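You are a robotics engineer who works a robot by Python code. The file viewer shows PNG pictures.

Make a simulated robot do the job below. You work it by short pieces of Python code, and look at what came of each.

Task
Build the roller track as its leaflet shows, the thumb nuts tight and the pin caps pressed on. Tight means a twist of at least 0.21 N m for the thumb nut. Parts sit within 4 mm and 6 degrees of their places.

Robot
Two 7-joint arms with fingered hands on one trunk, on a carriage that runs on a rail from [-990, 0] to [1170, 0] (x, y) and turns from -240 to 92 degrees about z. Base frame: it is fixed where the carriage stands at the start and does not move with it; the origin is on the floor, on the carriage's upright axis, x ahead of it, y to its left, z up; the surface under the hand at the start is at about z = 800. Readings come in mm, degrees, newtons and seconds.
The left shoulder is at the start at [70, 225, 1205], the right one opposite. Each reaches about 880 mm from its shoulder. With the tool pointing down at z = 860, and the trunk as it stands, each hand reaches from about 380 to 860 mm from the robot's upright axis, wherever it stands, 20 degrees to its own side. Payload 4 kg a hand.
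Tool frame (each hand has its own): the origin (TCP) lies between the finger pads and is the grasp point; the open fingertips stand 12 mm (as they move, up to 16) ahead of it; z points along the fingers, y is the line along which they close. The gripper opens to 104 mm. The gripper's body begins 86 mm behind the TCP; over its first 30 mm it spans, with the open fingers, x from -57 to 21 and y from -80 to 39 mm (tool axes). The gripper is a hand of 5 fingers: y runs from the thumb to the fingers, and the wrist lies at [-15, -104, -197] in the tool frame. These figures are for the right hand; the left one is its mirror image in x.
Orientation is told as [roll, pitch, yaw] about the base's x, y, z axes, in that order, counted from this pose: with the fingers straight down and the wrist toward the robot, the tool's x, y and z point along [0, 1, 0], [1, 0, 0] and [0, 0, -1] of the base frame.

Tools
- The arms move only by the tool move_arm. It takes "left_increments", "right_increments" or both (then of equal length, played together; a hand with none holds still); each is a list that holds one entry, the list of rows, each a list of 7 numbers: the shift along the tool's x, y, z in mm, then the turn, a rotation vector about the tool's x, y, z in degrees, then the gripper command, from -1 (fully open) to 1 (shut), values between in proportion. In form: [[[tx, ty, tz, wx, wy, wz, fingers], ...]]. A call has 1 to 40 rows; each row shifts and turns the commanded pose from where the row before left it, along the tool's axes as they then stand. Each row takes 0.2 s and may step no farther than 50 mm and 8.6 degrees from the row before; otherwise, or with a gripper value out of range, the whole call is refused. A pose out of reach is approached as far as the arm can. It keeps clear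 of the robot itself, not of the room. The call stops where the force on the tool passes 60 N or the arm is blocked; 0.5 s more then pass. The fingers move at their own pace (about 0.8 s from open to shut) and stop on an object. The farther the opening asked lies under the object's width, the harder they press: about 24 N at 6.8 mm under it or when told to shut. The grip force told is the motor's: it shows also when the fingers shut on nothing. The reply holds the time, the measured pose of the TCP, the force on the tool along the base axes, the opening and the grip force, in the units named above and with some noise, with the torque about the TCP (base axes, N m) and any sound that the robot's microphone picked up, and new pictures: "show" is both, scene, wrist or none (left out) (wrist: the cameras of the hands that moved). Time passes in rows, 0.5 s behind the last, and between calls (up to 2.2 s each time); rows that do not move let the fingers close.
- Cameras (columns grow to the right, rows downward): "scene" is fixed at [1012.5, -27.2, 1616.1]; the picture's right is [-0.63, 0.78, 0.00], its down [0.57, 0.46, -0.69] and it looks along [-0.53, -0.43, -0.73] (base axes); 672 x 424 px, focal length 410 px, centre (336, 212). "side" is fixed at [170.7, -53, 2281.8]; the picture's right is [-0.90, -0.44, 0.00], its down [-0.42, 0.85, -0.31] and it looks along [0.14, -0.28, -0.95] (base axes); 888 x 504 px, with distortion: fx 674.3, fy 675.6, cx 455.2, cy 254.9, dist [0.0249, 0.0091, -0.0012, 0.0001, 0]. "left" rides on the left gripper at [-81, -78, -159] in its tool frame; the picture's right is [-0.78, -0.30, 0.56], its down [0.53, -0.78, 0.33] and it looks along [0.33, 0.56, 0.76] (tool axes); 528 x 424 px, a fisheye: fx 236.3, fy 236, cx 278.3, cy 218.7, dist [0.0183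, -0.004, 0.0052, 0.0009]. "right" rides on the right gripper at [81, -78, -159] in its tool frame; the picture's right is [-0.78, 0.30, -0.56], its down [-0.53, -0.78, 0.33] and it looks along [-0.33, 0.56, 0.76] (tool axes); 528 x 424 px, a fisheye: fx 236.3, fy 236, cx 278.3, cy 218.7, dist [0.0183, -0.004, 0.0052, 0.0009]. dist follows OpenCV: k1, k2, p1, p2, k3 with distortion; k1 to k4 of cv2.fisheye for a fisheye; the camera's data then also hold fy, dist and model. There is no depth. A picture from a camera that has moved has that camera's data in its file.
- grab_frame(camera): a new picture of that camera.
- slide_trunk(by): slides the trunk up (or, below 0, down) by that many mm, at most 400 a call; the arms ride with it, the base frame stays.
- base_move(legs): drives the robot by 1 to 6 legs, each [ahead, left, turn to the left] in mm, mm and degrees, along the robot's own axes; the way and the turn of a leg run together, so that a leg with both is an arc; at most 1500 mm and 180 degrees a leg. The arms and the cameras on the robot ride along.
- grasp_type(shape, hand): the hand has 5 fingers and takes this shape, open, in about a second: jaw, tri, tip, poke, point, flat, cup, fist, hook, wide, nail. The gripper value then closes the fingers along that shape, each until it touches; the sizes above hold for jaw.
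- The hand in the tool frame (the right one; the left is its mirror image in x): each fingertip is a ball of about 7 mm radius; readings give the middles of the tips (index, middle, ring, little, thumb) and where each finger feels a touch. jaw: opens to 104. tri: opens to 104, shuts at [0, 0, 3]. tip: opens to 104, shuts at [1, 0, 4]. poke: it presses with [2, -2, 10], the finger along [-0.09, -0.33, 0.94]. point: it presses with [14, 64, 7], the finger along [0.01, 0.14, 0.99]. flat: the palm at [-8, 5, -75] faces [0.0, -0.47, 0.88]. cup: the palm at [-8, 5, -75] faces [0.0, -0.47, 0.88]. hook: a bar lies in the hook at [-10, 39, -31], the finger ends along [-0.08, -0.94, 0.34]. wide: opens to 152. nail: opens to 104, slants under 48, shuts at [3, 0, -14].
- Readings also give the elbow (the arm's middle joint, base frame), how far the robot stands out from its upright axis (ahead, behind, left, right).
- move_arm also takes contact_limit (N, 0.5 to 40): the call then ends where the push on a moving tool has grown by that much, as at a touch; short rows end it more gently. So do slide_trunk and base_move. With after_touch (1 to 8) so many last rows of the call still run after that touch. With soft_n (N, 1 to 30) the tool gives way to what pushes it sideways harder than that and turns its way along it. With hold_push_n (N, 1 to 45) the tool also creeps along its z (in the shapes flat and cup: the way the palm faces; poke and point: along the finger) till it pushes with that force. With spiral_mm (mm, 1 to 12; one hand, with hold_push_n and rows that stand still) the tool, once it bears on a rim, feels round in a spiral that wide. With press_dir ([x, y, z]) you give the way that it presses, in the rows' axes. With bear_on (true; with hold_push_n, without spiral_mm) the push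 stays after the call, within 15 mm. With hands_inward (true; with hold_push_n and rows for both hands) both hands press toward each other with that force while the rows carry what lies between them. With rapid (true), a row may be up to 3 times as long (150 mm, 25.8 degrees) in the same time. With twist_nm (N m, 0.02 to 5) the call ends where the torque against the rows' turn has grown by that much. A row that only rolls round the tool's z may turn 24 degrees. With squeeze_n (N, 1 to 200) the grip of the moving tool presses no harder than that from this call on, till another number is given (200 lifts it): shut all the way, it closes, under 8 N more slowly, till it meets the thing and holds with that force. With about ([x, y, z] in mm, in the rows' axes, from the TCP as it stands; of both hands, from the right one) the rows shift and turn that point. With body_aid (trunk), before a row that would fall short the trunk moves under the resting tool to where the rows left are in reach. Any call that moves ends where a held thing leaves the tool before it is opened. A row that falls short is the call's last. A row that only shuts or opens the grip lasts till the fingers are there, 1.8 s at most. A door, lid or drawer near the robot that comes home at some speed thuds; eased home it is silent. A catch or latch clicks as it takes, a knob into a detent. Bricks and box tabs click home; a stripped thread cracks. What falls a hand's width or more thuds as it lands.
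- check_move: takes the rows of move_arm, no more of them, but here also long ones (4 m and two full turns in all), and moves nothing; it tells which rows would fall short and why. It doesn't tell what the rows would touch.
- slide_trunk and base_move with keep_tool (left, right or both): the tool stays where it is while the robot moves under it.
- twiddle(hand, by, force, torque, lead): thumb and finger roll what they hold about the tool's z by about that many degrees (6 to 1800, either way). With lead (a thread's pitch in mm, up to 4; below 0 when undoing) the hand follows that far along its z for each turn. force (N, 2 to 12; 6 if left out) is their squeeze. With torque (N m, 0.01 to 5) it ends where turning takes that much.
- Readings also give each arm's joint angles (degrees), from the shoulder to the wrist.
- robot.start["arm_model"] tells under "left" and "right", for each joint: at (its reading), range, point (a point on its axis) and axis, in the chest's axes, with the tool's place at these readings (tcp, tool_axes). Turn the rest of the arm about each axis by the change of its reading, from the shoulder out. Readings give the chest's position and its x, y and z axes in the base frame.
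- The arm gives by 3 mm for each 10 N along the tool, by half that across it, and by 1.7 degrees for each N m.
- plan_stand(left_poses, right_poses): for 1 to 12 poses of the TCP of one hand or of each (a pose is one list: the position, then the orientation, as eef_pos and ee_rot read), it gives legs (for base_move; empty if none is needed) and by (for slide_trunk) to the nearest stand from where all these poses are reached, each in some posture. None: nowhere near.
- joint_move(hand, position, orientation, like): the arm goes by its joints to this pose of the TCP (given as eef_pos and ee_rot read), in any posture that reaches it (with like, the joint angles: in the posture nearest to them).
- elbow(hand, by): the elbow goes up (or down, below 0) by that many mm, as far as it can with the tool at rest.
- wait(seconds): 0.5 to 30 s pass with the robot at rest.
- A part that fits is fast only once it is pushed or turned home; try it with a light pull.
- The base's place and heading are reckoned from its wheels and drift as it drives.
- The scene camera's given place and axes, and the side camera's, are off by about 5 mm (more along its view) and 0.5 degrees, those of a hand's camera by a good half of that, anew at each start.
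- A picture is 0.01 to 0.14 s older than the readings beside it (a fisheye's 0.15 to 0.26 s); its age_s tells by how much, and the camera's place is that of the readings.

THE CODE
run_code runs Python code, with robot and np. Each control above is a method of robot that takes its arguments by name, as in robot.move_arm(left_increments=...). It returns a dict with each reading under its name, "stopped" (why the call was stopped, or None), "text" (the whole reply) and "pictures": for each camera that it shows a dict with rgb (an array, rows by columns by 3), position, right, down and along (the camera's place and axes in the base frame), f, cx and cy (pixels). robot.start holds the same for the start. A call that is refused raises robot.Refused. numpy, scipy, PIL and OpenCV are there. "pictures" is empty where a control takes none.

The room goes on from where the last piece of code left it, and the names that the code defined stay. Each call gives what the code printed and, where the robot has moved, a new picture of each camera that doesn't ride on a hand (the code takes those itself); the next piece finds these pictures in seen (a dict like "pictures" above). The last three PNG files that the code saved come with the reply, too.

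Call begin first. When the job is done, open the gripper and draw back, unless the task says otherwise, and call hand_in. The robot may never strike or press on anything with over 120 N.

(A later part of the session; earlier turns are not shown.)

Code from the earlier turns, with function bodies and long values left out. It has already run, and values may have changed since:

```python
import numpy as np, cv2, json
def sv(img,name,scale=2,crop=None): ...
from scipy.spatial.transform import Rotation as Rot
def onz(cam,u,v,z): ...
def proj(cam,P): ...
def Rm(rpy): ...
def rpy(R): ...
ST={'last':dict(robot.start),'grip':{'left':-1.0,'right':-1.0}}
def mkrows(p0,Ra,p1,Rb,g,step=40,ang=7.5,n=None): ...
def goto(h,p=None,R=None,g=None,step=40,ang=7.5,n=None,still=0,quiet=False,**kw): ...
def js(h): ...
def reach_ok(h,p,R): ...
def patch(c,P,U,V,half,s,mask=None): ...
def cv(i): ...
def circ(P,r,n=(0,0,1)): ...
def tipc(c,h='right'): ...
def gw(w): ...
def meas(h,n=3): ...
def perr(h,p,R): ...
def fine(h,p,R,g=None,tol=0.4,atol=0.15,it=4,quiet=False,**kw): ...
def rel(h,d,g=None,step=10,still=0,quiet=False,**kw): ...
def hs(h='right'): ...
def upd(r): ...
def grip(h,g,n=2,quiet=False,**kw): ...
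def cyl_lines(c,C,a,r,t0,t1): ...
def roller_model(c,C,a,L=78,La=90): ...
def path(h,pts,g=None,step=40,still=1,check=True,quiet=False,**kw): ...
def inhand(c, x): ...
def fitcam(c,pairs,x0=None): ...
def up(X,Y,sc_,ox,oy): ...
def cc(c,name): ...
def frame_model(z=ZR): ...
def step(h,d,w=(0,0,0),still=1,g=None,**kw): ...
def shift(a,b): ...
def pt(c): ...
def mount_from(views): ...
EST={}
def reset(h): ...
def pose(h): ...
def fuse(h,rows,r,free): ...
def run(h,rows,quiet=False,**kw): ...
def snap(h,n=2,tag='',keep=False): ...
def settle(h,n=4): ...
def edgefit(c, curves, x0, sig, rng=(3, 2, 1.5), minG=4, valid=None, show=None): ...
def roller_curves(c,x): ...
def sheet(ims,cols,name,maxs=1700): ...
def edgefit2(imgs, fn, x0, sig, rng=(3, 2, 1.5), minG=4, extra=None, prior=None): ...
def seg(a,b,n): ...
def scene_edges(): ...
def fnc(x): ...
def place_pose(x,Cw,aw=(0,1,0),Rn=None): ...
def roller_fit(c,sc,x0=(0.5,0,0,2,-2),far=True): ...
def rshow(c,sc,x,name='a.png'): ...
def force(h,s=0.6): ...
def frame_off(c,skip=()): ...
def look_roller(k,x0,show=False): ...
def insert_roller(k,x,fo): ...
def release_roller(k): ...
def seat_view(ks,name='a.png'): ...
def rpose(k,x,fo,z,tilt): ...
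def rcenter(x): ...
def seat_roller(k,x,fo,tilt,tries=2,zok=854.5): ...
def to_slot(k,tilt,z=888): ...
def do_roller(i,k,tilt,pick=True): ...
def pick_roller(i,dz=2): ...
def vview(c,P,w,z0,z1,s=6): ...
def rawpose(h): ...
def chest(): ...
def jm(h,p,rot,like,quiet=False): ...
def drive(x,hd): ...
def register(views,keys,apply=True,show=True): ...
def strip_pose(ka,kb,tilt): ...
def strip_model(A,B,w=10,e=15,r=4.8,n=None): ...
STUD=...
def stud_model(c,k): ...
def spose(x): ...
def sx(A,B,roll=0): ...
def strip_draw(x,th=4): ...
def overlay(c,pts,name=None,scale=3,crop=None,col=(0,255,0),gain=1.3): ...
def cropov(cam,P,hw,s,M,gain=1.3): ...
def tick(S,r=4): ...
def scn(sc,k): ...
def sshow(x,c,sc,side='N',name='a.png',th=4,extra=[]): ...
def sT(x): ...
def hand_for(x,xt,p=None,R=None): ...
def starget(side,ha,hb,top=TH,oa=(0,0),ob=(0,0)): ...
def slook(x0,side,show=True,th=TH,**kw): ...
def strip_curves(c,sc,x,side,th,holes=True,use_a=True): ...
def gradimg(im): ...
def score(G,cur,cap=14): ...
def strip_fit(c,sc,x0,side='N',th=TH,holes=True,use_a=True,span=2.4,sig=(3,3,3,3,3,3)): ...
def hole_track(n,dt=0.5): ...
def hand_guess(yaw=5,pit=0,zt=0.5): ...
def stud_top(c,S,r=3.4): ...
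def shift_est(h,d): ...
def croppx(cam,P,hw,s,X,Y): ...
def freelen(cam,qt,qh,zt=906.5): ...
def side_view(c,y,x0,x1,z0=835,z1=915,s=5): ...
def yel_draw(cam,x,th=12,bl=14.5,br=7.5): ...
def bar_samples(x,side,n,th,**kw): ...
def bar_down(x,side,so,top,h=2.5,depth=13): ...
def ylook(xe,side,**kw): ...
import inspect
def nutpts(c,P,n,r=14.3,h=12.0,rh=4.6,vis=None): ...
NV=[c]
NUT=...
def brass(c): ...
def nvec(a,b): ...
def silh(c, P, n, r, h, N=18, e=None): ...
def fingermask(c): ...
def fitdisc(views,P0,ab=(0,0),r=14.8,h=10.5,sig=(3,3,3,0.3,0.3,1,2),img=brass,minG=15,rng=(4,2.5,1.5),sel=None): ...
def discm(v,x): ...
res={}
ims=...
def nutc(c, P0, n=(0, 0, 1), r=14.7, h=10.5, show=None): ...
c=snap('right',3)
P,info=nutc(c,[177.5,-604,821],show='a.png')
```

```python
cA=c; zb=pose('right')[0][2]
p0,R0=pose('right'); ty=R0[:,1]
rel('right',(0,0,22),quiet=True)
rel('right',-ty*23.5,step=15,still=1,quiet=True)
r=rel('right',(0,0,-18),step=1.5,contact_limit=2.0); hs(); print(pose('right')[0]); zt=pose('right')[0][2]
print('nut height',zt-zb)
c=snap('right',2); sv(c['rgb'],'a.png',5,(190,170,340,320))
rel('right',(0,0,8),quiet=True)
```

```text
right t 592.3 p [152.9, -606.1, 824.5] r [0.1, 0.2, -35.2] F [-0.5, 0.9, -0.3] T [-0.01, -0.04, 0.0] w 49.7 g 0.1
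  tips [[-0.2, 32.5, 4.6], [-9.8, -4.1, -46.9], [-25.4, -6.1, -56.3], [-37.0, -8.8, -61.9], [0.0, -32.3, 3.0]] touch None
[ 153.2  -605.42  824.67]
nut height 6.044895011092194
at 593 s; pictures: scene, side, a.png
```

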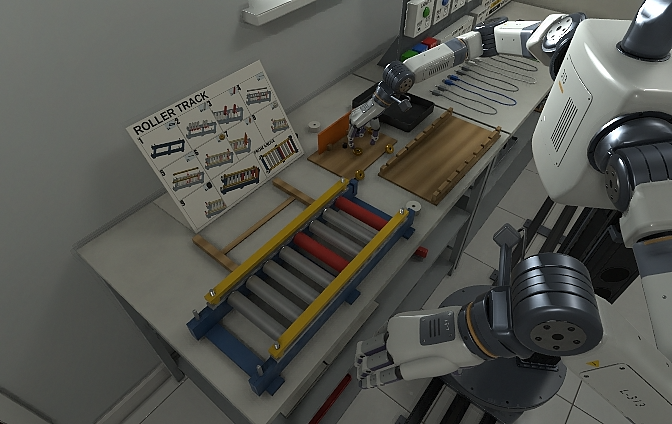

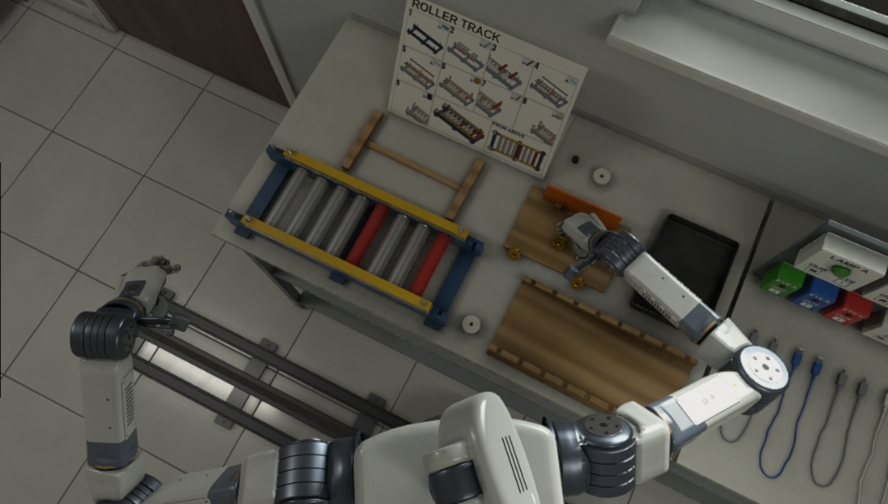

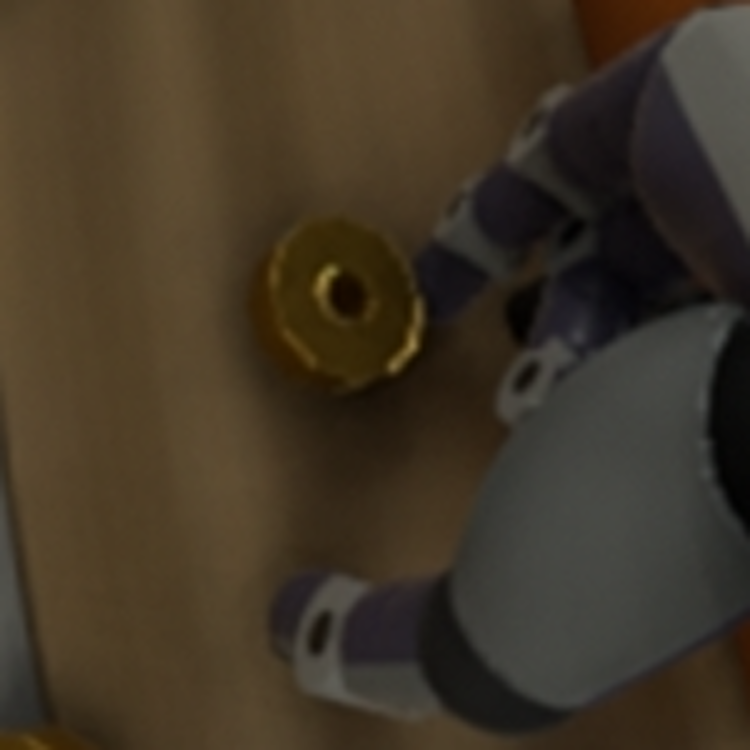

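```python
print(p0,R0,ty)
print('est',pose('right')[0],'raw',rawpose('right')[0]); js('right'); print(chest())
print(r['text'])
print(nutc(c,[177.5,-604,819]))
print(mkrows(p0,R0,p0-ty*23.5,R0,0,15))
```

```text
[ 176.45 -604.98  818.63] [[ 0.58  0.82 -0.  ]
 [ 0.82 -0.58  0.  ]
 [ 0.   -0.   -1.  ]] [ 0.82 -0.58 -0.  ]
est [ 152.78 -605.14  831.98] raw [ 151.95 -604.58  830.63]
right q [37.1, 64.8, -55.4, 106.1, 56.1, -45.7, 17.2] elbow [-226.7, -415.7, 1086.3]
(array([ 137.47,    2.23, 1203.73]), array([[ 0.51,  0.86,  0.  ],
       [-0.86,  0.51,  0.  ],
       [ 0.  , -0.  ,  1.  ]]))
time_s: 592.3
left_eef_pos: [766.9, -93.4, 1081.5]
left_ee_rot: [0.0, 0.0, -59.5]
left_force: [-1.1, -0.1, 0.3]
left_ft_torque: [-0.01, 0.01, -0.01]
left_width: 103.8
left_grasp_force: 0.0
left_shape: jaw
left_fingertips: [[-6.1, 58.5, 3.2], [11.3, 59.1, 4.1], [26.8, 60.1, 0.3], [42.9, 57.1, -18.6], [0.5, -59.3, 1.6]]
left_joint angles: [-17.8, 66.4, 51.1, 118.4, 75.6, -91.1, 9.2]
left_elbow: [624.2, 238.3, 1081.7]
right_eef_pos: [152.9, -606.1, 824.5]
right_ee_rot: [0.1, 0.2, -35.2]
right_force: [-0.5, 0.9, -0.3]
right_ft_torque: [-0.01, -0.04, 0.0]
right_width: 49.7
right_grasp_force: 0.1
right_shape: tip
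right_fingertips: [[-0.2, 32.5, 4.6], [-9.8, -4.1, -46.9], [-25.4, -6.1, -56.3], [-37.0, -8.8, -61.9], [0.0, -32.3, 3.0]]
right_joint angles: [36.6, 64.4, -55.7, 105.5, 55.6, -44.9, 17.2]
right_elbow: [-224.4, -419.3, 1083.2]
right joints allow a turn about the tool's z of: [150.0, -180.0]
trunk travel left (down, up): [-699.0, 241.0]
robot x, y, heading: [137.3, -2.2, -59.4]
stands out: [751.0, 797.0, 1142.0, 1221.0]
chest position: [137.1, 1.2, 1204.2]
chest axes: [[0.5117, -0.8592, 0.0], [0.8592, 0.5117, 0.0], [0.0, 0.0, 1.0]]
(array([ 174.47, -607.12,  819.  ]), {'n': [(12, 48)], 'med': 0.2, 'sd': array([0.21, 0.22, 0.13])})
[[-1.935464185838856e-14, -11.749999999999979, 2.1840168562548e-14, 0.0, 0.0, 0.0, 0.0], [-1.935464185838856e-14, -11.749999999999979, 2.1840168562548e-14, 0.0, 0.0, 0.0, 0.0]]
at 593 s; pictures: none, as the robot has not moved
```

```python
def fuse(h,rows,r,free):
    E=EST[h]; dist=0
    for w in rows:
        E['p']=E['p']+E['R']@np.array(w[:3]); E['R']=E['R']@Rot.from_rotvec(np.radians(w[3:6])).as_matrix(); dist+=np.linalg.norm(w[:3])+3*np.linalg.norm(w[3:6])
    pm,Rr_=rawpose(h); e=pm-E['p']; a=Rot.from_matrix(Rr_@E['R'].T).as_rotvec(); ST['off']=False
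    if not r.get('stopped') and free and (np.linalg.norm(e)>3.5 or np.degrees(np.linalg.norm(a))>1.5):
        print('  !! OFF by',e.round(1),np.degrees(a).round(1),'F',r[h+'_force'],'t',r['time_s']); ST['off']=True
    if r.get('stopped') or not free or np.linalg.norm(e)>4 or np.degrees(np.linalg.norm(a))>1.5: reset(h); return
    if dist<0.2: return
    E['v']+=(0.003*dist)**2+0.005; E['va']+=(0.0003*dist)**2+0.0003
    if np.linalg.norm(ST['last'][h+'_force'])>4.5: return
    K=E['v']/(E['v']+0.5); E['p']=E['p']+K*e; E['v']*=1-K
    K=E['va']/(E['va']+0.02); E['R']=Rot.from_rotvec(K*a).as_matrix()@E['R']; E['va']*=1-K
def go(p,R=None,h='right',still=2,**kw):
    for i in range(3):
        r=goto(h,p,R,still=still,quiet=True,**kw)
        if r.get('stopped'): print('  STOPPED',r['stopped']); return r
        if not ST['off']: break
    return r
print('nut from last picture',onz(c,259,229,818))
rel('right',(0,0,10),quiet=True,still=1)
go(np.r_[(p0-ty*23.5)[:2],841],R0); print(pose('right')[0],rawpose('right')[0])
r=rel('right',(0,0,-16),step=1.5,contact_limit=2.0); hs(); print(pose('right')[0]); zt=pose('right')[0][2]
print('nut height',zt-zb)
c=snap('right',2); sv(c['rgb'],'a.png',5,(190,170,340,320))
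rel('right',(0,0,8),quiet=True,still=1)
```

```text
nut from last picture [ 173.73 -619.63  818.  ]
  !! OFF by [-8.4 -0.9  0.4] [-0.2  0.1 -0. ] F [-0.1, 0.1, -0.2] t 595.2
  !! OFF by [-2.6  5.4 -0.5] [-0.2  0.1 -0. ] F [0.3, 0.5, -0.5] t 595.9
  !! OFF by [2.7 3.5 1. ] [0.3 0.4 0.1] F [-0.1, 0.2, -0.3] t 596.6
[ 159.96 -587.98  842.03] [ 159.96 -587.98  842.03]
  !! OFF by [-0.4 -1.3 -3.4] [-0.1 -0.   0. ] F [-0.1, 0.2, 0.1] t 599.2
right t 599.2 p [159.4, -590.1, 823.1] r [0.2, 0.4, 0.1] F [-0.1, 0.2, 0.1] T [0.0, 0.01, 0.02] w 49.7 g 0.1
  tips [[-0.2, 32.5, 4.6], [-9.8, -4.1, -46.9], [-25.4, -6.1, -56.3], [-37.0, -8.8, -61.9], [0.0, -32.3, 3.0]] touch None
[ 159.76 -588.63  824.32]
nut height 5.687673234693534
at 600 s; pictures: scene, side, a.png
```

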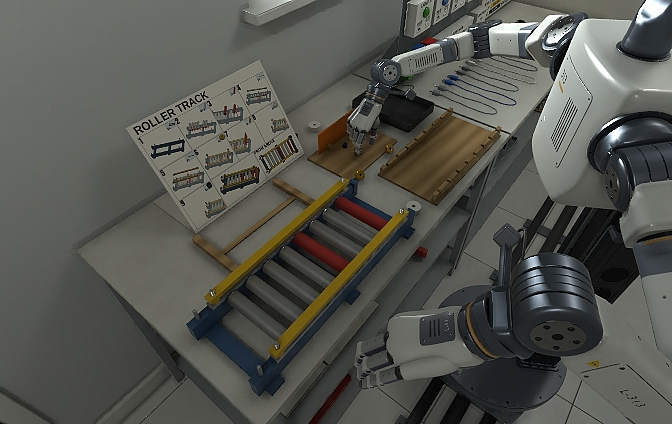

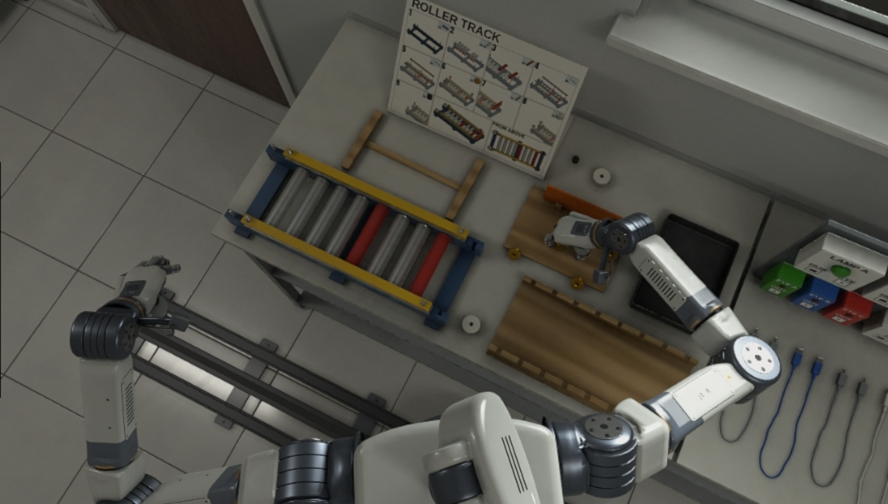

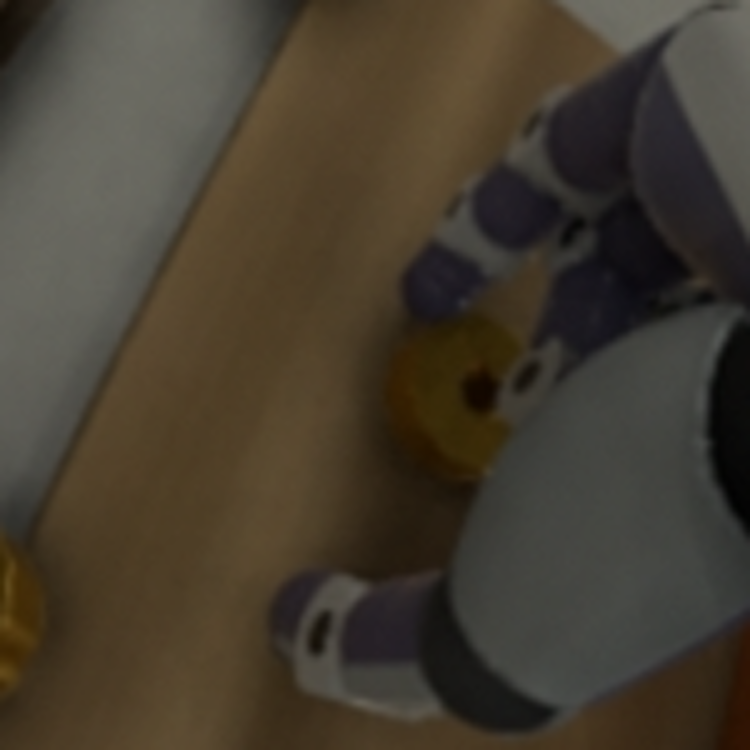

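```python
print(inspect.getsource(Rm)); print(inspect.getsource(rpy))
R0=np.array([[0,1,0],[1,0,0],[0,0,-1.0]])
import types,dis
def gl(co):
    s={i.argval for i in dis.get_instructions(co) if i.opname=='LOAD_GLOBAL'}
    for k in co.co_consts:
        if isinstance(k,types.CodeType): s|=gl(k)
    return s
used=set()
for n_,f_ in list(globals().items()):
    if isinstance(f_,types.FunctionType) and f_.__globals__ is globals(): used|=gl(f_.__code__)
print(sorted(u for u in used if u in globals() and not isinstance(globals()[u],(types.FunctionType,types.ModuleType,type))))
reset('right'); print(pose('right'))
c=snap('right',2); print(onz(c,190+478/5,170+390/5,818))
```

```text
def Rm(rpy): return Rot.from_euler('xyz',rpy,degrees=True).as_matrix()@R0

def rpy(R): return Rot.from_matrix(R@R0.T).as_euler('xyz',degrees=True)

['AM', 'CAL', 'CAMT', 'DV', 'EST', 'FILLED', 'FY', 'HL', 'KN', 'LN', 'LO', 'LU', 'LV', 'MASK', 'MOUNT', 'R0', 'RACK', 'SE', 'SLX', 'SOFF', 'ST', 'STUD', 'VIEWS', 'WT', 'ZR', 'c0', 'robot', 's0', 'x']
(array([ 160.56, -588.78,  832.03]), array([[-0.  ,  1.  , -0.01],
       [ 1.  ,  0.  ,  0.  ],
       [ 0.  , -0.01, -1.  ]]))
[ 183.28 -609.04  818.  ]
at 600 s; pictures: none, as the robot has not moved
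```

```python
rel('right',(0,0,10),quiet=True,still=1)
RA=Rm((0,0,-35))
go((177.3,-604.8,842),RA); c=snap('right',2); P,info=nutc(c,[177.5,-604,819]); print(P,info)
go(np.r_[(P-RA[:,1]*23.5)[:2],841],RA); print(pose('right')[0],rawpose('right')[0])
r=rel('right',(0,0,-16),step=1.5,contact_limit=2.0); hs(); print(pose('right')[0]); zt=pose('right')[0][2]
print('nut height',zt-zb)
c=snap('right',2); sv(c['rgb'],'a.png',5,(190,170,340,320))
r=rel('right',(0,0,8),quiet=True,still=1)
```

```text
[ 177.01 -602.71  819.  ] {'n': [(48, 48)], 'med': 0.16, 'sd': array([0.08, 0.08, 0.06])}
[ 157.44 -589.79  841.27] [ 156.76 -590.98  841.83]
right t 605.0 p [156.9, -588.2, 834.9] r [0.0, 0.0, -34.8] F [0.5, -0.5, 1.7] T [-0.01, -0.03, 0.01] w 49.9 g 0.0
  STOPPED: stopped in row 8 (right hand): the force on the tool changed by as much as was asked; the commanded pose now lies on the row's line, as far along as the tool got
  tips [[-0.2, 32.5, 4.6], [-9.8, -4.1, -46.9], [-25.4, -6.1, -56.3], [-37.0, -8.8, -61.9], [0.0, -32.3, 3.0]] touch [[2.8, 34.8, 12.5], None, None, None, None]
[ 157.06 -587.38  834.43]
nut height 15.799999999999955
at 606 s; pictures: scene, side, a.png
```

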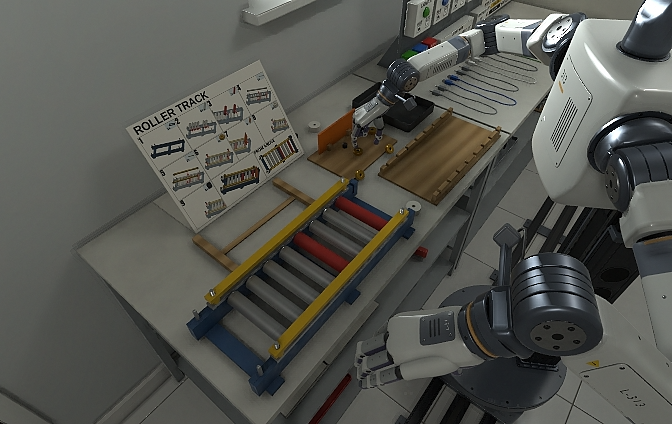

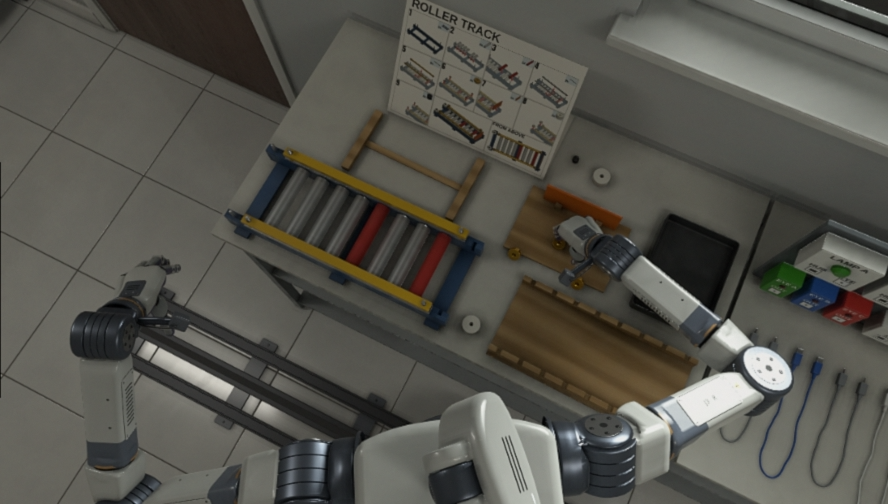

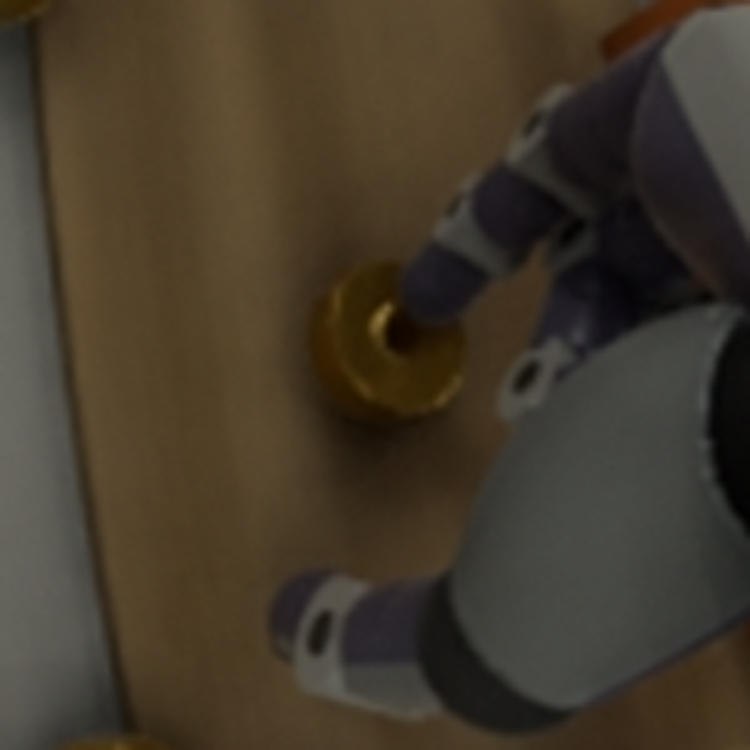

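```python
def nutc(c,P0,n=(0,0,1),r=15.0,h=10.0,show=None,rng=3):
    n=np.array(n,float); n/=np.linalg.norm(n); e1=np.cross([0,1,0],n); e1/=np.linalg.norm(e1); e2=np.cross(n,e1); P0=np.array(P0,float)
    B=brass(c)
    def fb(x): # brass outline: far edge lies inside the shiny chamfer
        P=P0+x[0]*e1+x[1]*e2
        return [(0,proj(c,silh(c,P,n,r-0.9,h,24)[0])),(0,proj(c,silh(c,P,n,r-0.2,h,24)[1]))]
    G=[gradimg(B)]; best=max(((score(G,fb([a_,b_]),60),a_,b_) for a_ in np.arange(-rng,rng+.1,0.5) for b_ in np.arange(-rng,rng+.1,0.5)))
    x,info=edgefit2([B],fb,[best[1],best[2]],[3,3],rng=(1.5,1.2),minG=15)
    P=P0+x[0]*e1+x[1]*e2
    if show: 
        M=silh(c,P-n*0.7,n,r,h-0.7)+[circ(P,5.6,n),circ(P,r-0.8,n)]+tipc(c)
        sheet([cropov(c,P,45,9,[],gain=1.6),cropov(c,P,45,9,M,gain=1.6)],2,show)
    return P,info
go((177.8,-603.8,840),RA); c=snap('right',2); P,info=nutc(c,[177.5,-604,822]); print(P,info)
go(np.r_[P[:2],821],RA,step=8); c=snap('right',3); P,info=nutc(c,P,show='a.png'); print(P,info,pose('right')[0],RA.T@(P-pose('right')[0]))
```

```text
[ 177.2  -601.61  822.  ] {'n': [(27, 48)], 'med': 0.14, 'sd': array([0.11, 0.11])}
[ 176.44 -599.38  822.  ] {'n': [(32, 48)], 'med': 0.26, 'sd': array([0.14, 0.14])} [ 177.43 -601.79  820.9 ] [ 1.41 -2.19 -1.1 ]
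at 608 s; pictures: scene, side, a.png
```

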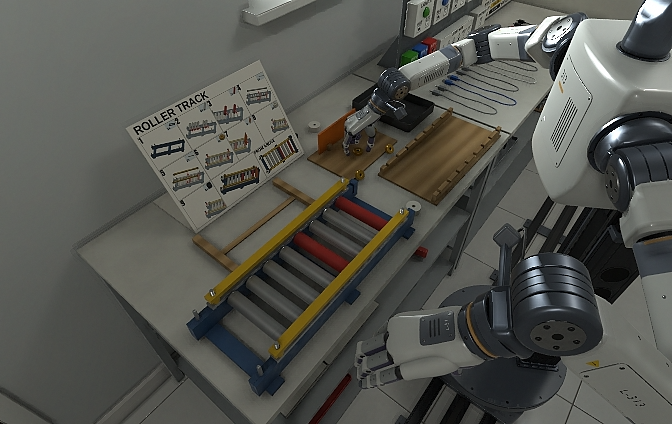

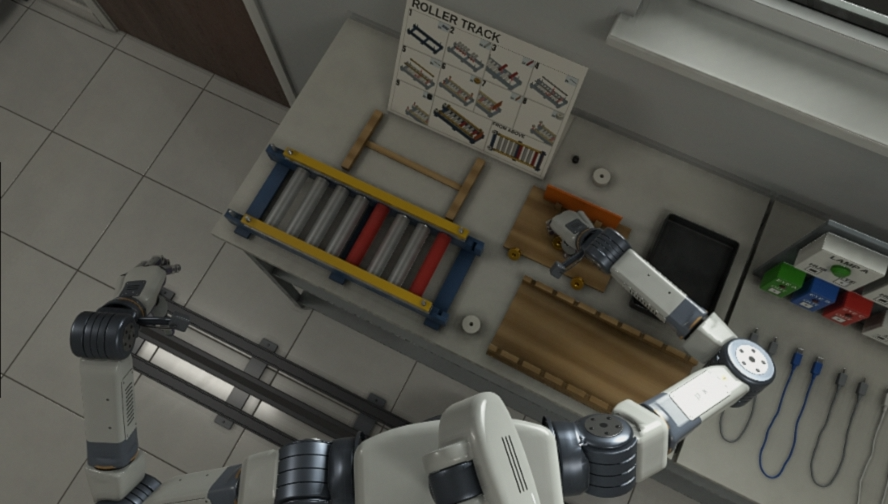

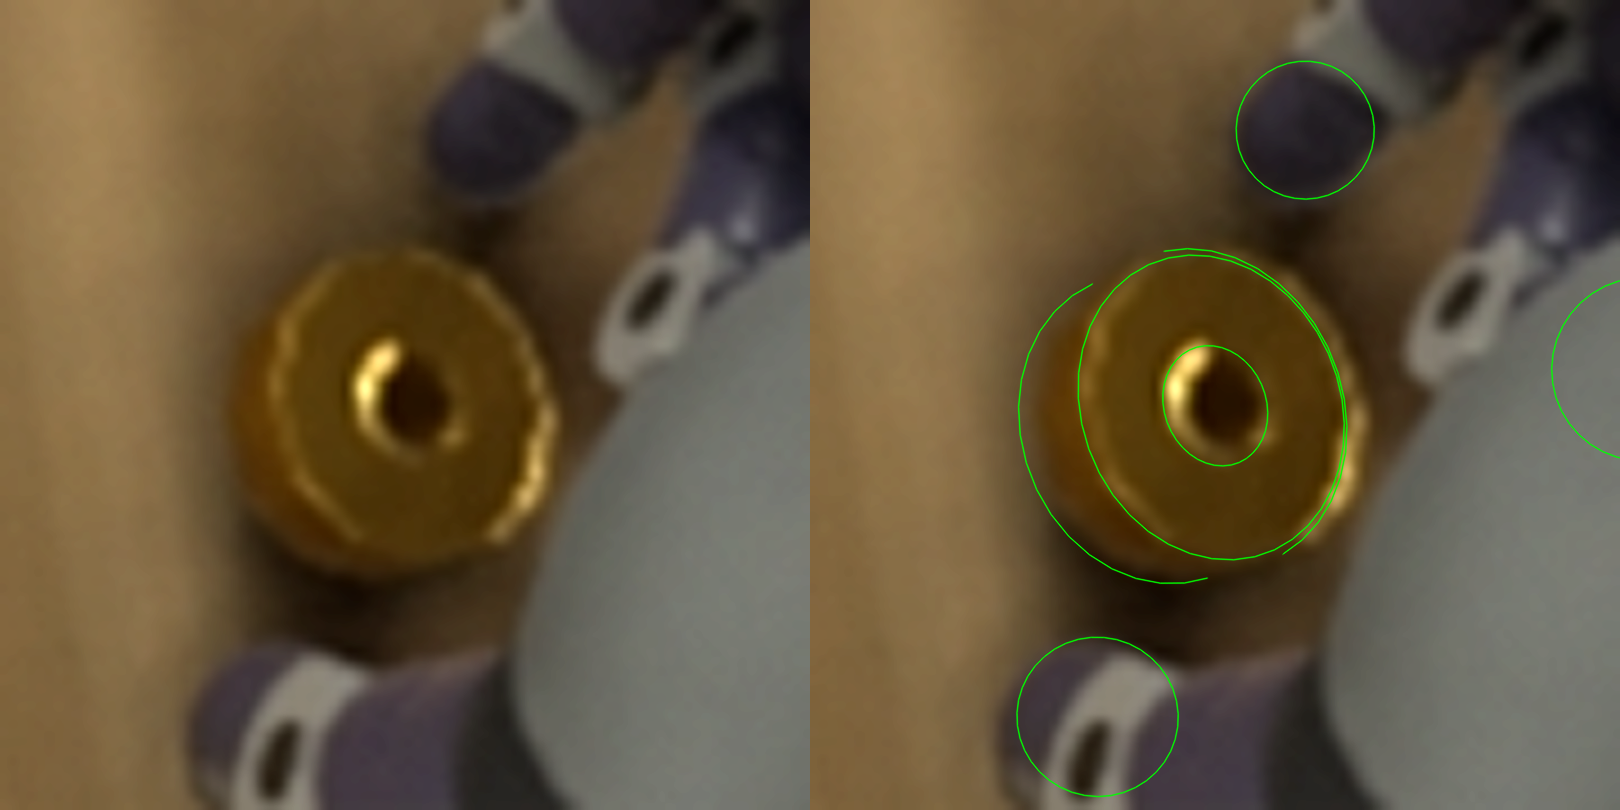

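```python
def nutring(c,P0,n=(0,0,1),rng=4,show=None,rr_=14.45):
    n=np.array(n,float); n/=np.linalg.norm(n); e1=np.cross([0,1,0],n); e1/=np.linalg.norm(e1); e2=np.cross(n,e1); P0=np.array(P0,float)
    s=4; im,uu,vv,_=patch(c,P0-n*0.4,e1,e2,18+rng,s)
    g=np.log(im[...,0]+im[...,1]+10); rid=cv2.GaussianBlur(g,(0,0),0.4*s)-cv2.GaussianBlur(g,(0,0),1.3*s)
    yel=((im[...,0]-im[...,2])/(im[...,0]+5))>0.3
    rid=np.clip(rid,-0.05,0.08)*yel
    t=np.linspace(0,2*np.pi,120,endpoint=False); N=(len(g)-1)//2; best=[]
    for a in np.arange(-rng,rng+.01,0.25):
        for b in np.arange(-rng,rng+.01,0.25):
            X=(N+s*(a+rr_*np.cos(t))).astype(np.float32)[None]; Y=(N+s*(b+rr_*np.sin(t))).astype(np.float32)[None]
            best.append((cv2.remap(rid.astype(np.float32),X,Y,cv2.INTER_LINEAR).mean(),a,b))
    sc_,a,b=max(best); P=P0+a*e1+b*e2
    if show:
        M=silh(c,P-n*0.7,n,15,8.6)+[circ(P,5.6,n),circ(P-n*0.4,rr_,n)]+tipc(c)
        o=cv2.resize(cv2.convertScaleAbs(im,alpha=1.7),(810,810),interpolation=cv2.INTER_CUBIC); k=810/len(g)
        for q in (rr_,5.6): cv2.circle(o,(int((N+.5+s*a)*k),int((N+.5+s*b)*k)),int(q*s*k),(0,255,0),1)
        sheet([o,cropov(c,P,45,9,M,gain=1.6)],2,show)
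    return P,round(float(sc_),3)
for rr_ in (13.6,14.0,14.4,14.8,15.2): print(rr_,nutring(c,P,rr_=rr_))
P,s_=nutring(c,P,show='a.png'); print(RA.T@(P-pose('right')[0]))
```

```text
13.6 (array([ 176.69, -600.63,  822.  ]), 0.063)
14.0 (array([ 176.69, -600.63,  822.  ]), 0.07)
14.4 (array([ 176.69, -600.88,  822.  ]), 0.067)
14.8 (array([ 176.44, -600.88,  822.  ]), 0.055)
15.2 (array([ 176.19, -600.63,  822.  ]), 0.026)
[ 0.33 -1.12 -1.1 ]
at 608 s; pictures: a.png
```

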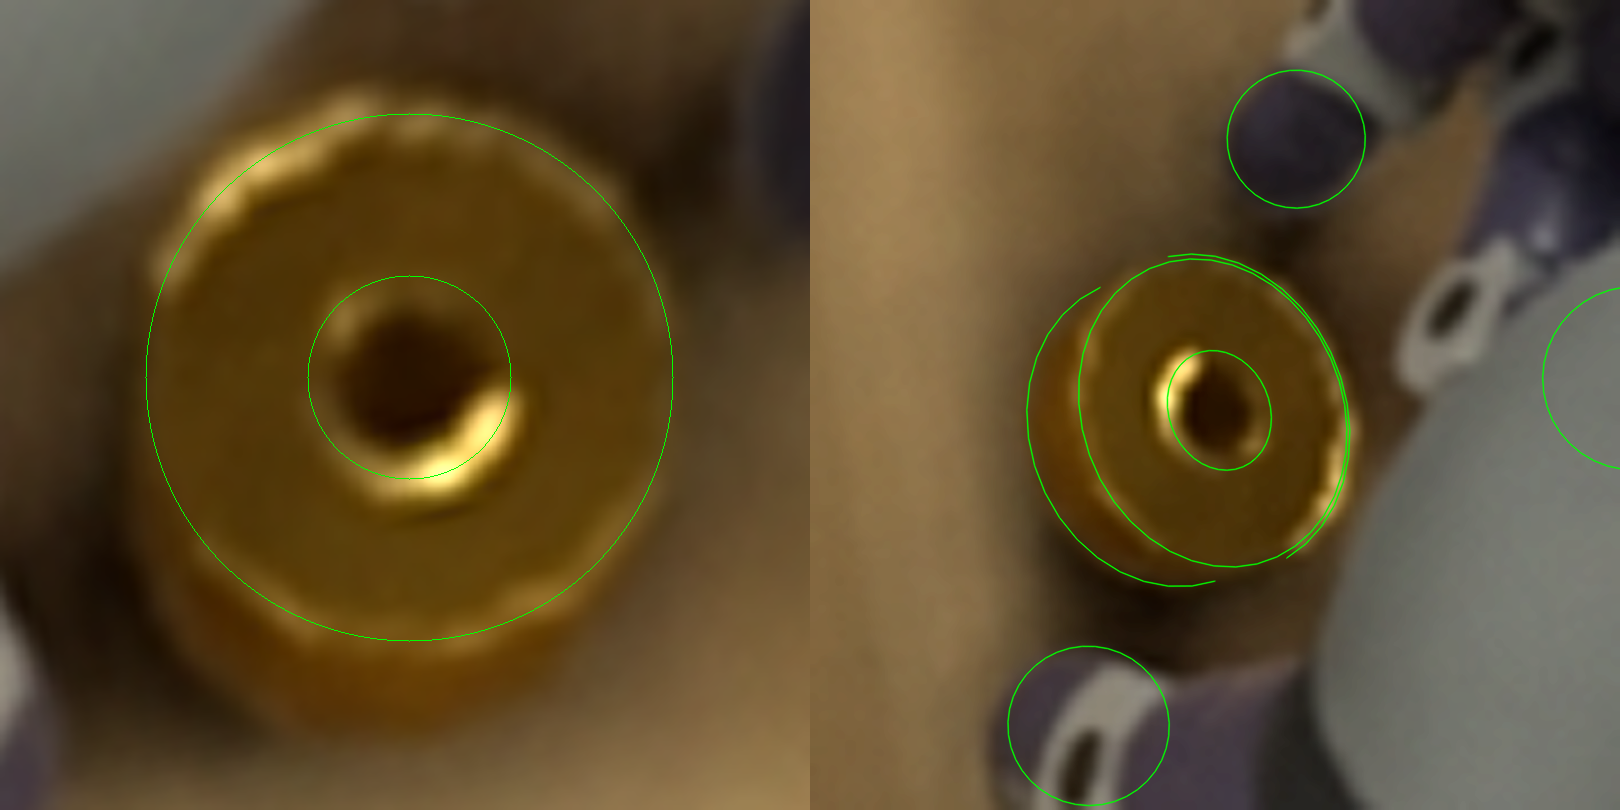

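```python
nutring.__defaults__=((0,0,1),4,None,14.1)
step('right',RA@np.array([0,-0.9,-0.6]),still=1)
r=grip('right',1,3,squeeze_n=10); hs()
r=rel('right',(0,0,30),step=8,still=2); hs()
c=snap('right',3); p,R=pose('right'); P,s_=nutring(c,p+R@np.array([0,0,-0.5]),show='a.png'); print(R.T@(P-p),s_)
```

```text
right t 611.0 p [176.4, -602.3, 821.8] r [0.1, 0.0, -35.2] F [0.1, 0.4, -0.6] T [-0.01, 0.0, 0.01] w 23.1 g 10.1
  tips [[1.1, 17.1, 4.1], [-8.3, -2.8, -56.0], [-25.2, -7.2, -63.4], [-37.7, -6.9, -68.5], [-0.1, -20.4, 2.7]] touch [[0.4, 11.5, 4.2], None, None, None, [-0.9, -16.2, 2.9]]
right t 612.3 p [176.3, -601.5, 853.2] r [0.1, 0.0, -35.2] F [0.8, -0.1, -0.6] T [-0.03, 0.01, 0.01] w 22.0 g 10.4
  tips [[1.1, 17.1, 4.1], [-9.8, -2.4, -58.5], [-24.7, -4.1, -65.7], [-37.0, -5.0, -69.9], [-0.1, -20.4, 2.7]] touch [[1.0, 13.3, 4.2], None, None, None, [-0.6, -14.9, 2.6]]
[-0.11 -1.45 -0.5 ] 0.048
at 612 s; pictures: scene, side, a.png
```

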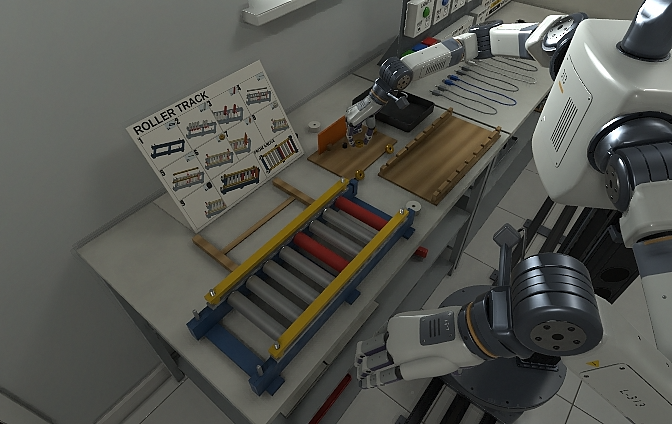

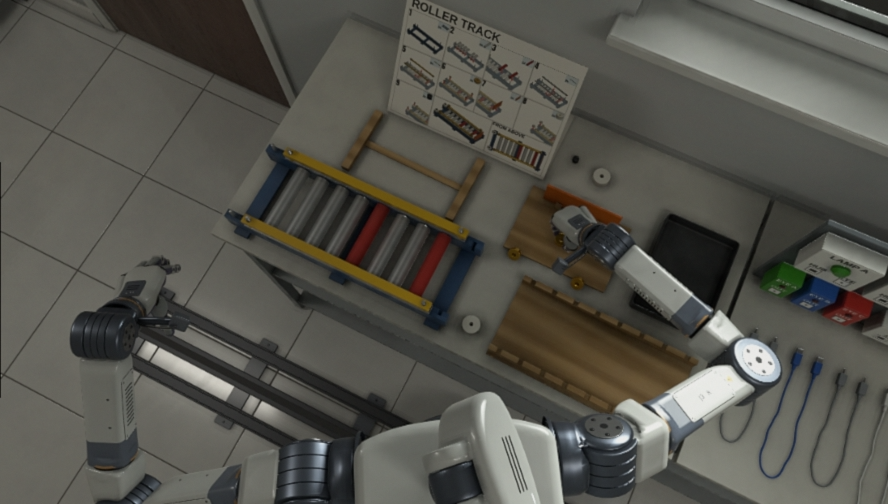

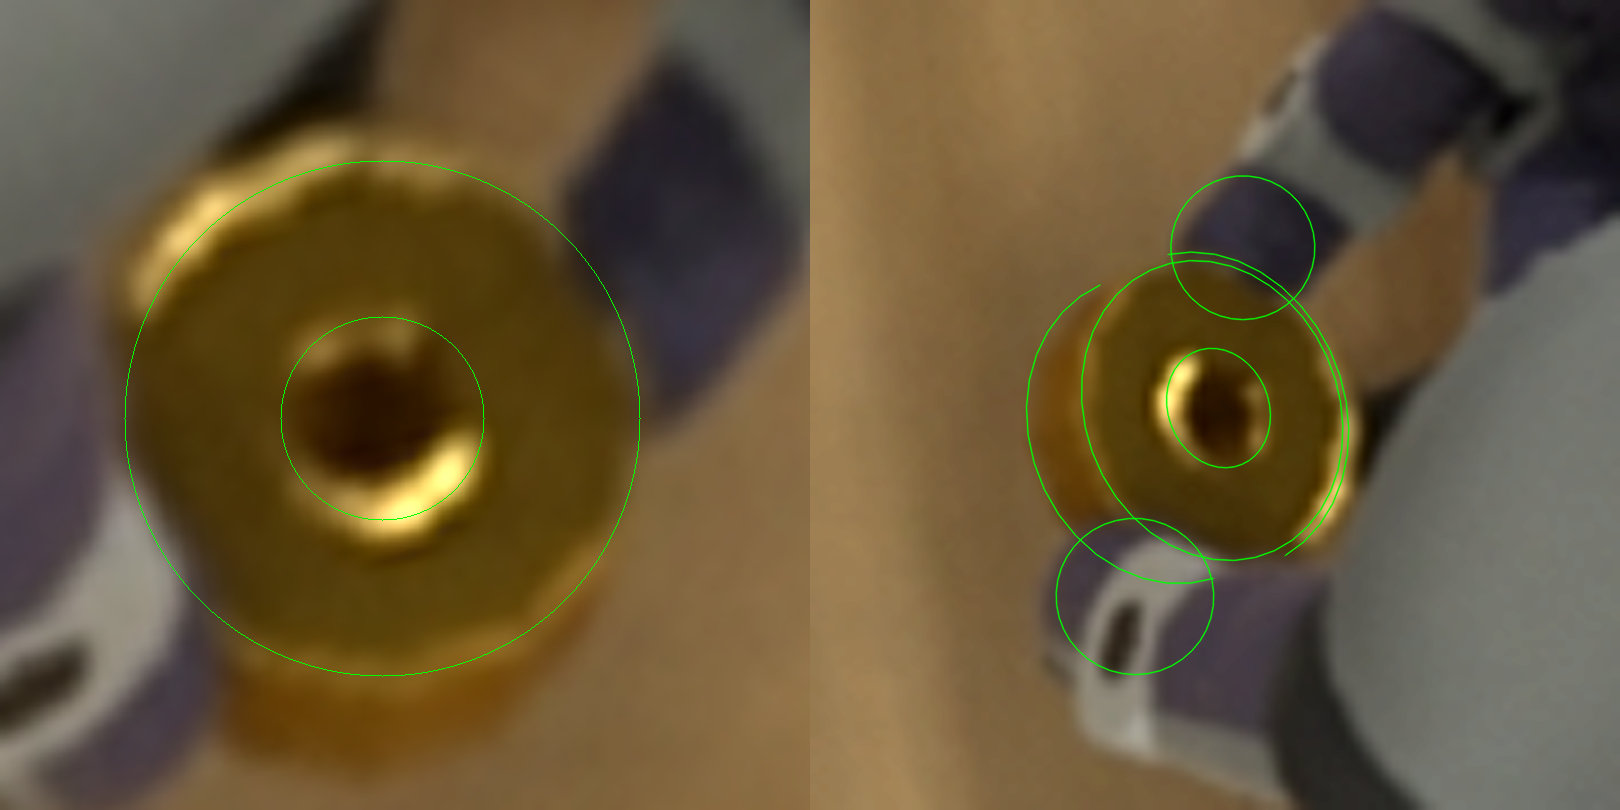

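```python
def stud_top(c,S,r=3.4,t0=-14,t1=-3,rng=3):
    def fn(x):
        P=S+[x[0],x[1],0]; L=cyl_lines(c,P,[0,0,1],4,t0,t1)[:2]
        return [(0,proj(c,circ(P,r)[:-1:2]))]+[(0,proj(c,k[::2])) for k in L]
    G=[gradimg(c['rgb'])]; best=max(((score(G,fn([a,b]),30),a,b) for a in np.arange(-rng,rng+.1,0.5) for b in np.arange(-rng,rng+.1,0.5)))
    x,info=edgefit2([c['rgb']],fn,best[1:],[3,3],rng=(1.5,1.2)); return x,info
def lookstud(S,name='a.png',n=3,t0=-14):
    c=snap('right',n); d,info=stud_top(c,S,t0=t0); S2=S+[d[0],d[1],0]
    M=cyl_lines(c,S2,[0,0,1],4,t0-2.5,-0.6)+[circ(S2,3.4)]
    sheet([cropov(c,S2,45,9,[],gain=1.5),cropov(c,S2,45,9,M,gain=1.5)],2,name); print('stud d',d,info); return c,S2
RS=Rm((0,0,-20)); S=STUD['Fa']
r=path('right',[((176.4,-601.5,965),RA),((S[0],S[1],965),RS),((S[0],S[1],955),RS)],step=30,still=3); js('right'); hs()
c,S2=lookstud(S)
p,R=pose('right'); P,s_=nutring(c,p+R@np.array([0,-1.5,-0.5])); print(R.T@(P-p),s_)
```

```text
right t 615.6 p [381.8, -507.8, 956.5] r [0.0, 0.2, -20.2] F [0.2, 0.6, -1.5] T [0.01, -0.01, 0.01] w 22.0 g 10.0
right q [60.2, 32.5, -60.8, 104.9, 53.6, -73.0, 23.5] elbow [-30.0, -486.7, 1068.7]
  tips [[1.1, 17.1, 4.1], [-9.8, -2.4, -58.5], [-24.7, -4.1, -65.7], [-37.0, -5.0, -69.9], [0.6, -19.9, 3.0]] touch [[1.3, 12.6, 4.0], None, None, None, [0.3, -15.5, 3.0]]
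stud d [1.81 1.75] {'n': [(38, 40)], 'med': 0.2, 'sd': array([0.13, 0.18])}
[-0.56 -1.56 -0.5 ] 0.045
at 616 s; pictures: scene, side, a.png
```

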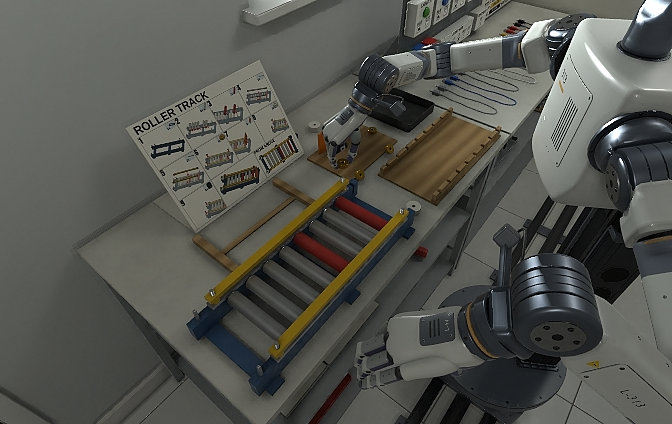

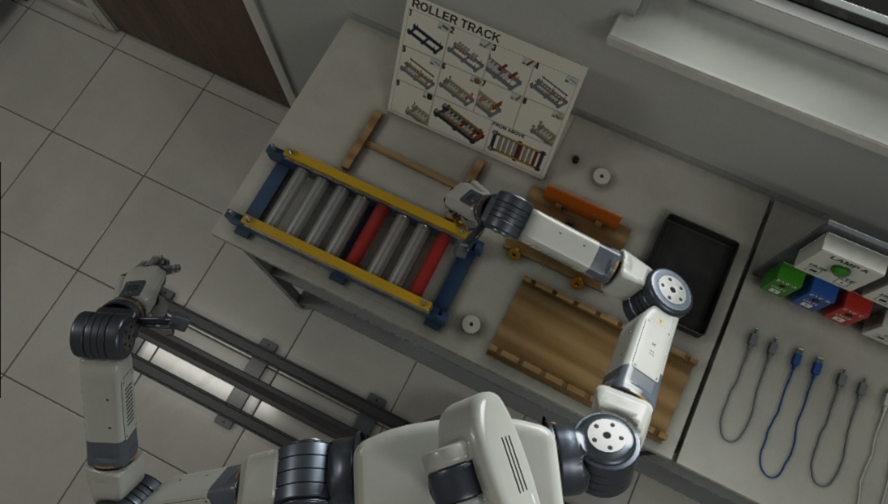

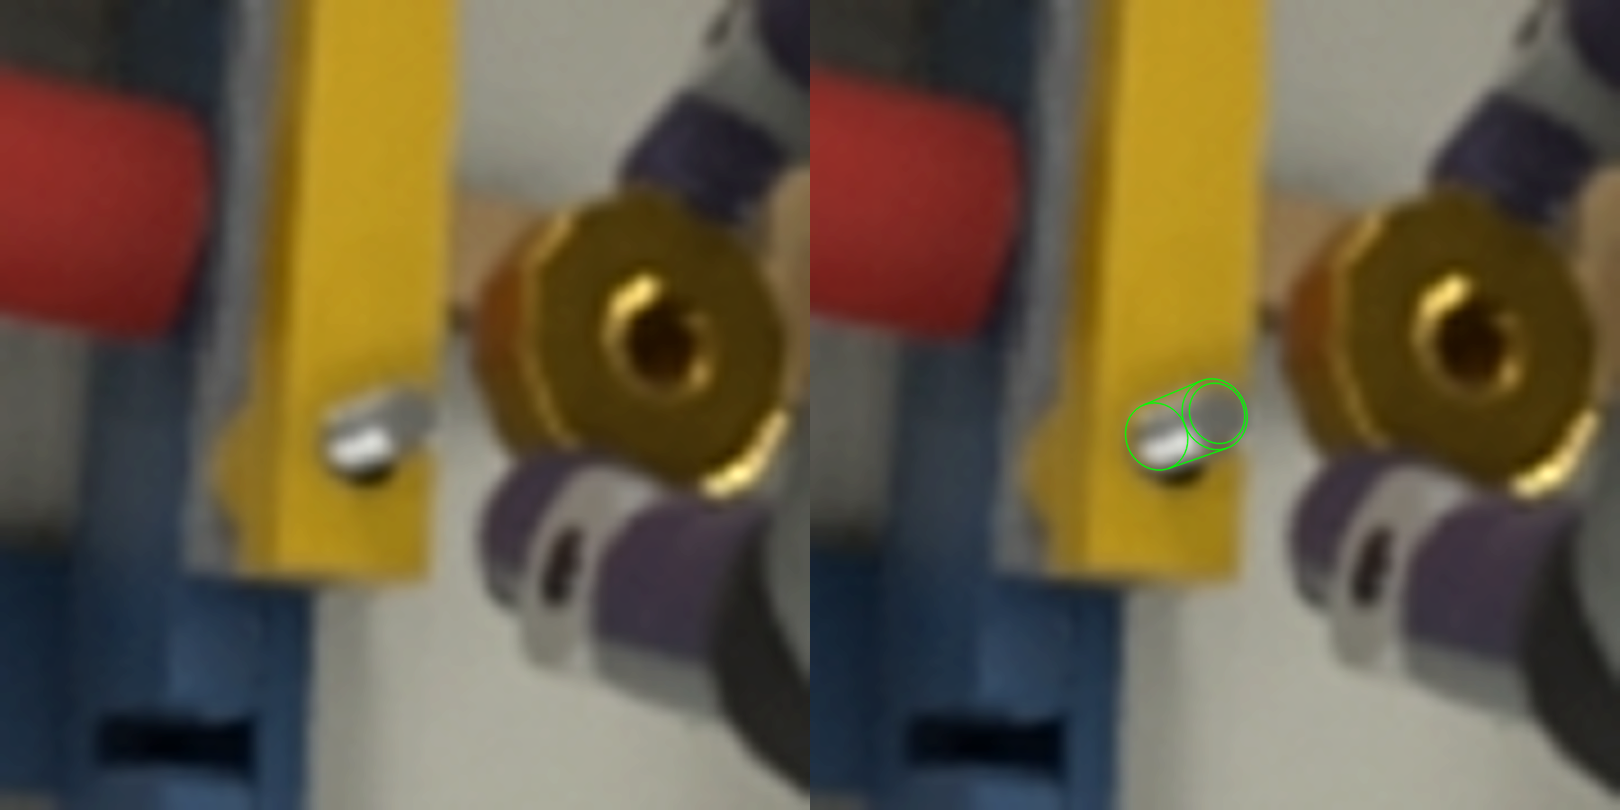

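```python
off=np.array([-0.5,-1.55,0]); T=S2-RS@off
go((T[0],T[1],928),RS,step=12); print(pose('right')[0],rawpose('right')[0]); f0=force('right',0.6); print(f0)
r=rel('right',(0,0,-24),step=1.5,contact_limit=3); hs(); print(pose('right')[0]); print(force('right',0.6))
c=snap('right',3); p,R=pose('right'); P,s_=nutring(c,p+R@np.array([0,-1.5,-0.5]),show='a.png'); print(R.T@(P-p),P-S2,s_)
```

```text
[ 381.77 -504.53  927.45] [ 380.79 -504.56  926.73]
(array([-0.7,  0.1, -0.2]), array([ 0.02,  0.05, -0.01]))
right t 620.3 p [380.6, -506.3, 910.5] r [0.1, 0.2, -20.2] F [2.1, -2.9, -1.6] T [-0.06, -0.02, -0.01] w 22.1 g 10.4
  STOPPED: stopped in row 13 (right hand): the force on the tool changed by as much as was asked; the commanded pose now lies on the row's line, as far along as the tool got
  tips [[0.6, 18.0, 3.9], [-9.8, -2.4, -58.5], [-24.7, -4.1, -65.7], [-37.0, -5.0, -69.9], [0.9, -18.6, 3.0]] touch [[1.4, 15.0, 3.7], None, None, None, [0.0, -14.3, 2.7]]
[ 380.79 -505.56  910.03]
(array([ 1.7, -2.6, -1.3]), array([-0.04, -0.07, -0.03]))
[-0.59 -0.22 -0.51] [-0.52 -1.59  4.03] 0.046
at 621 s; pictures: scene, side, a.png
```

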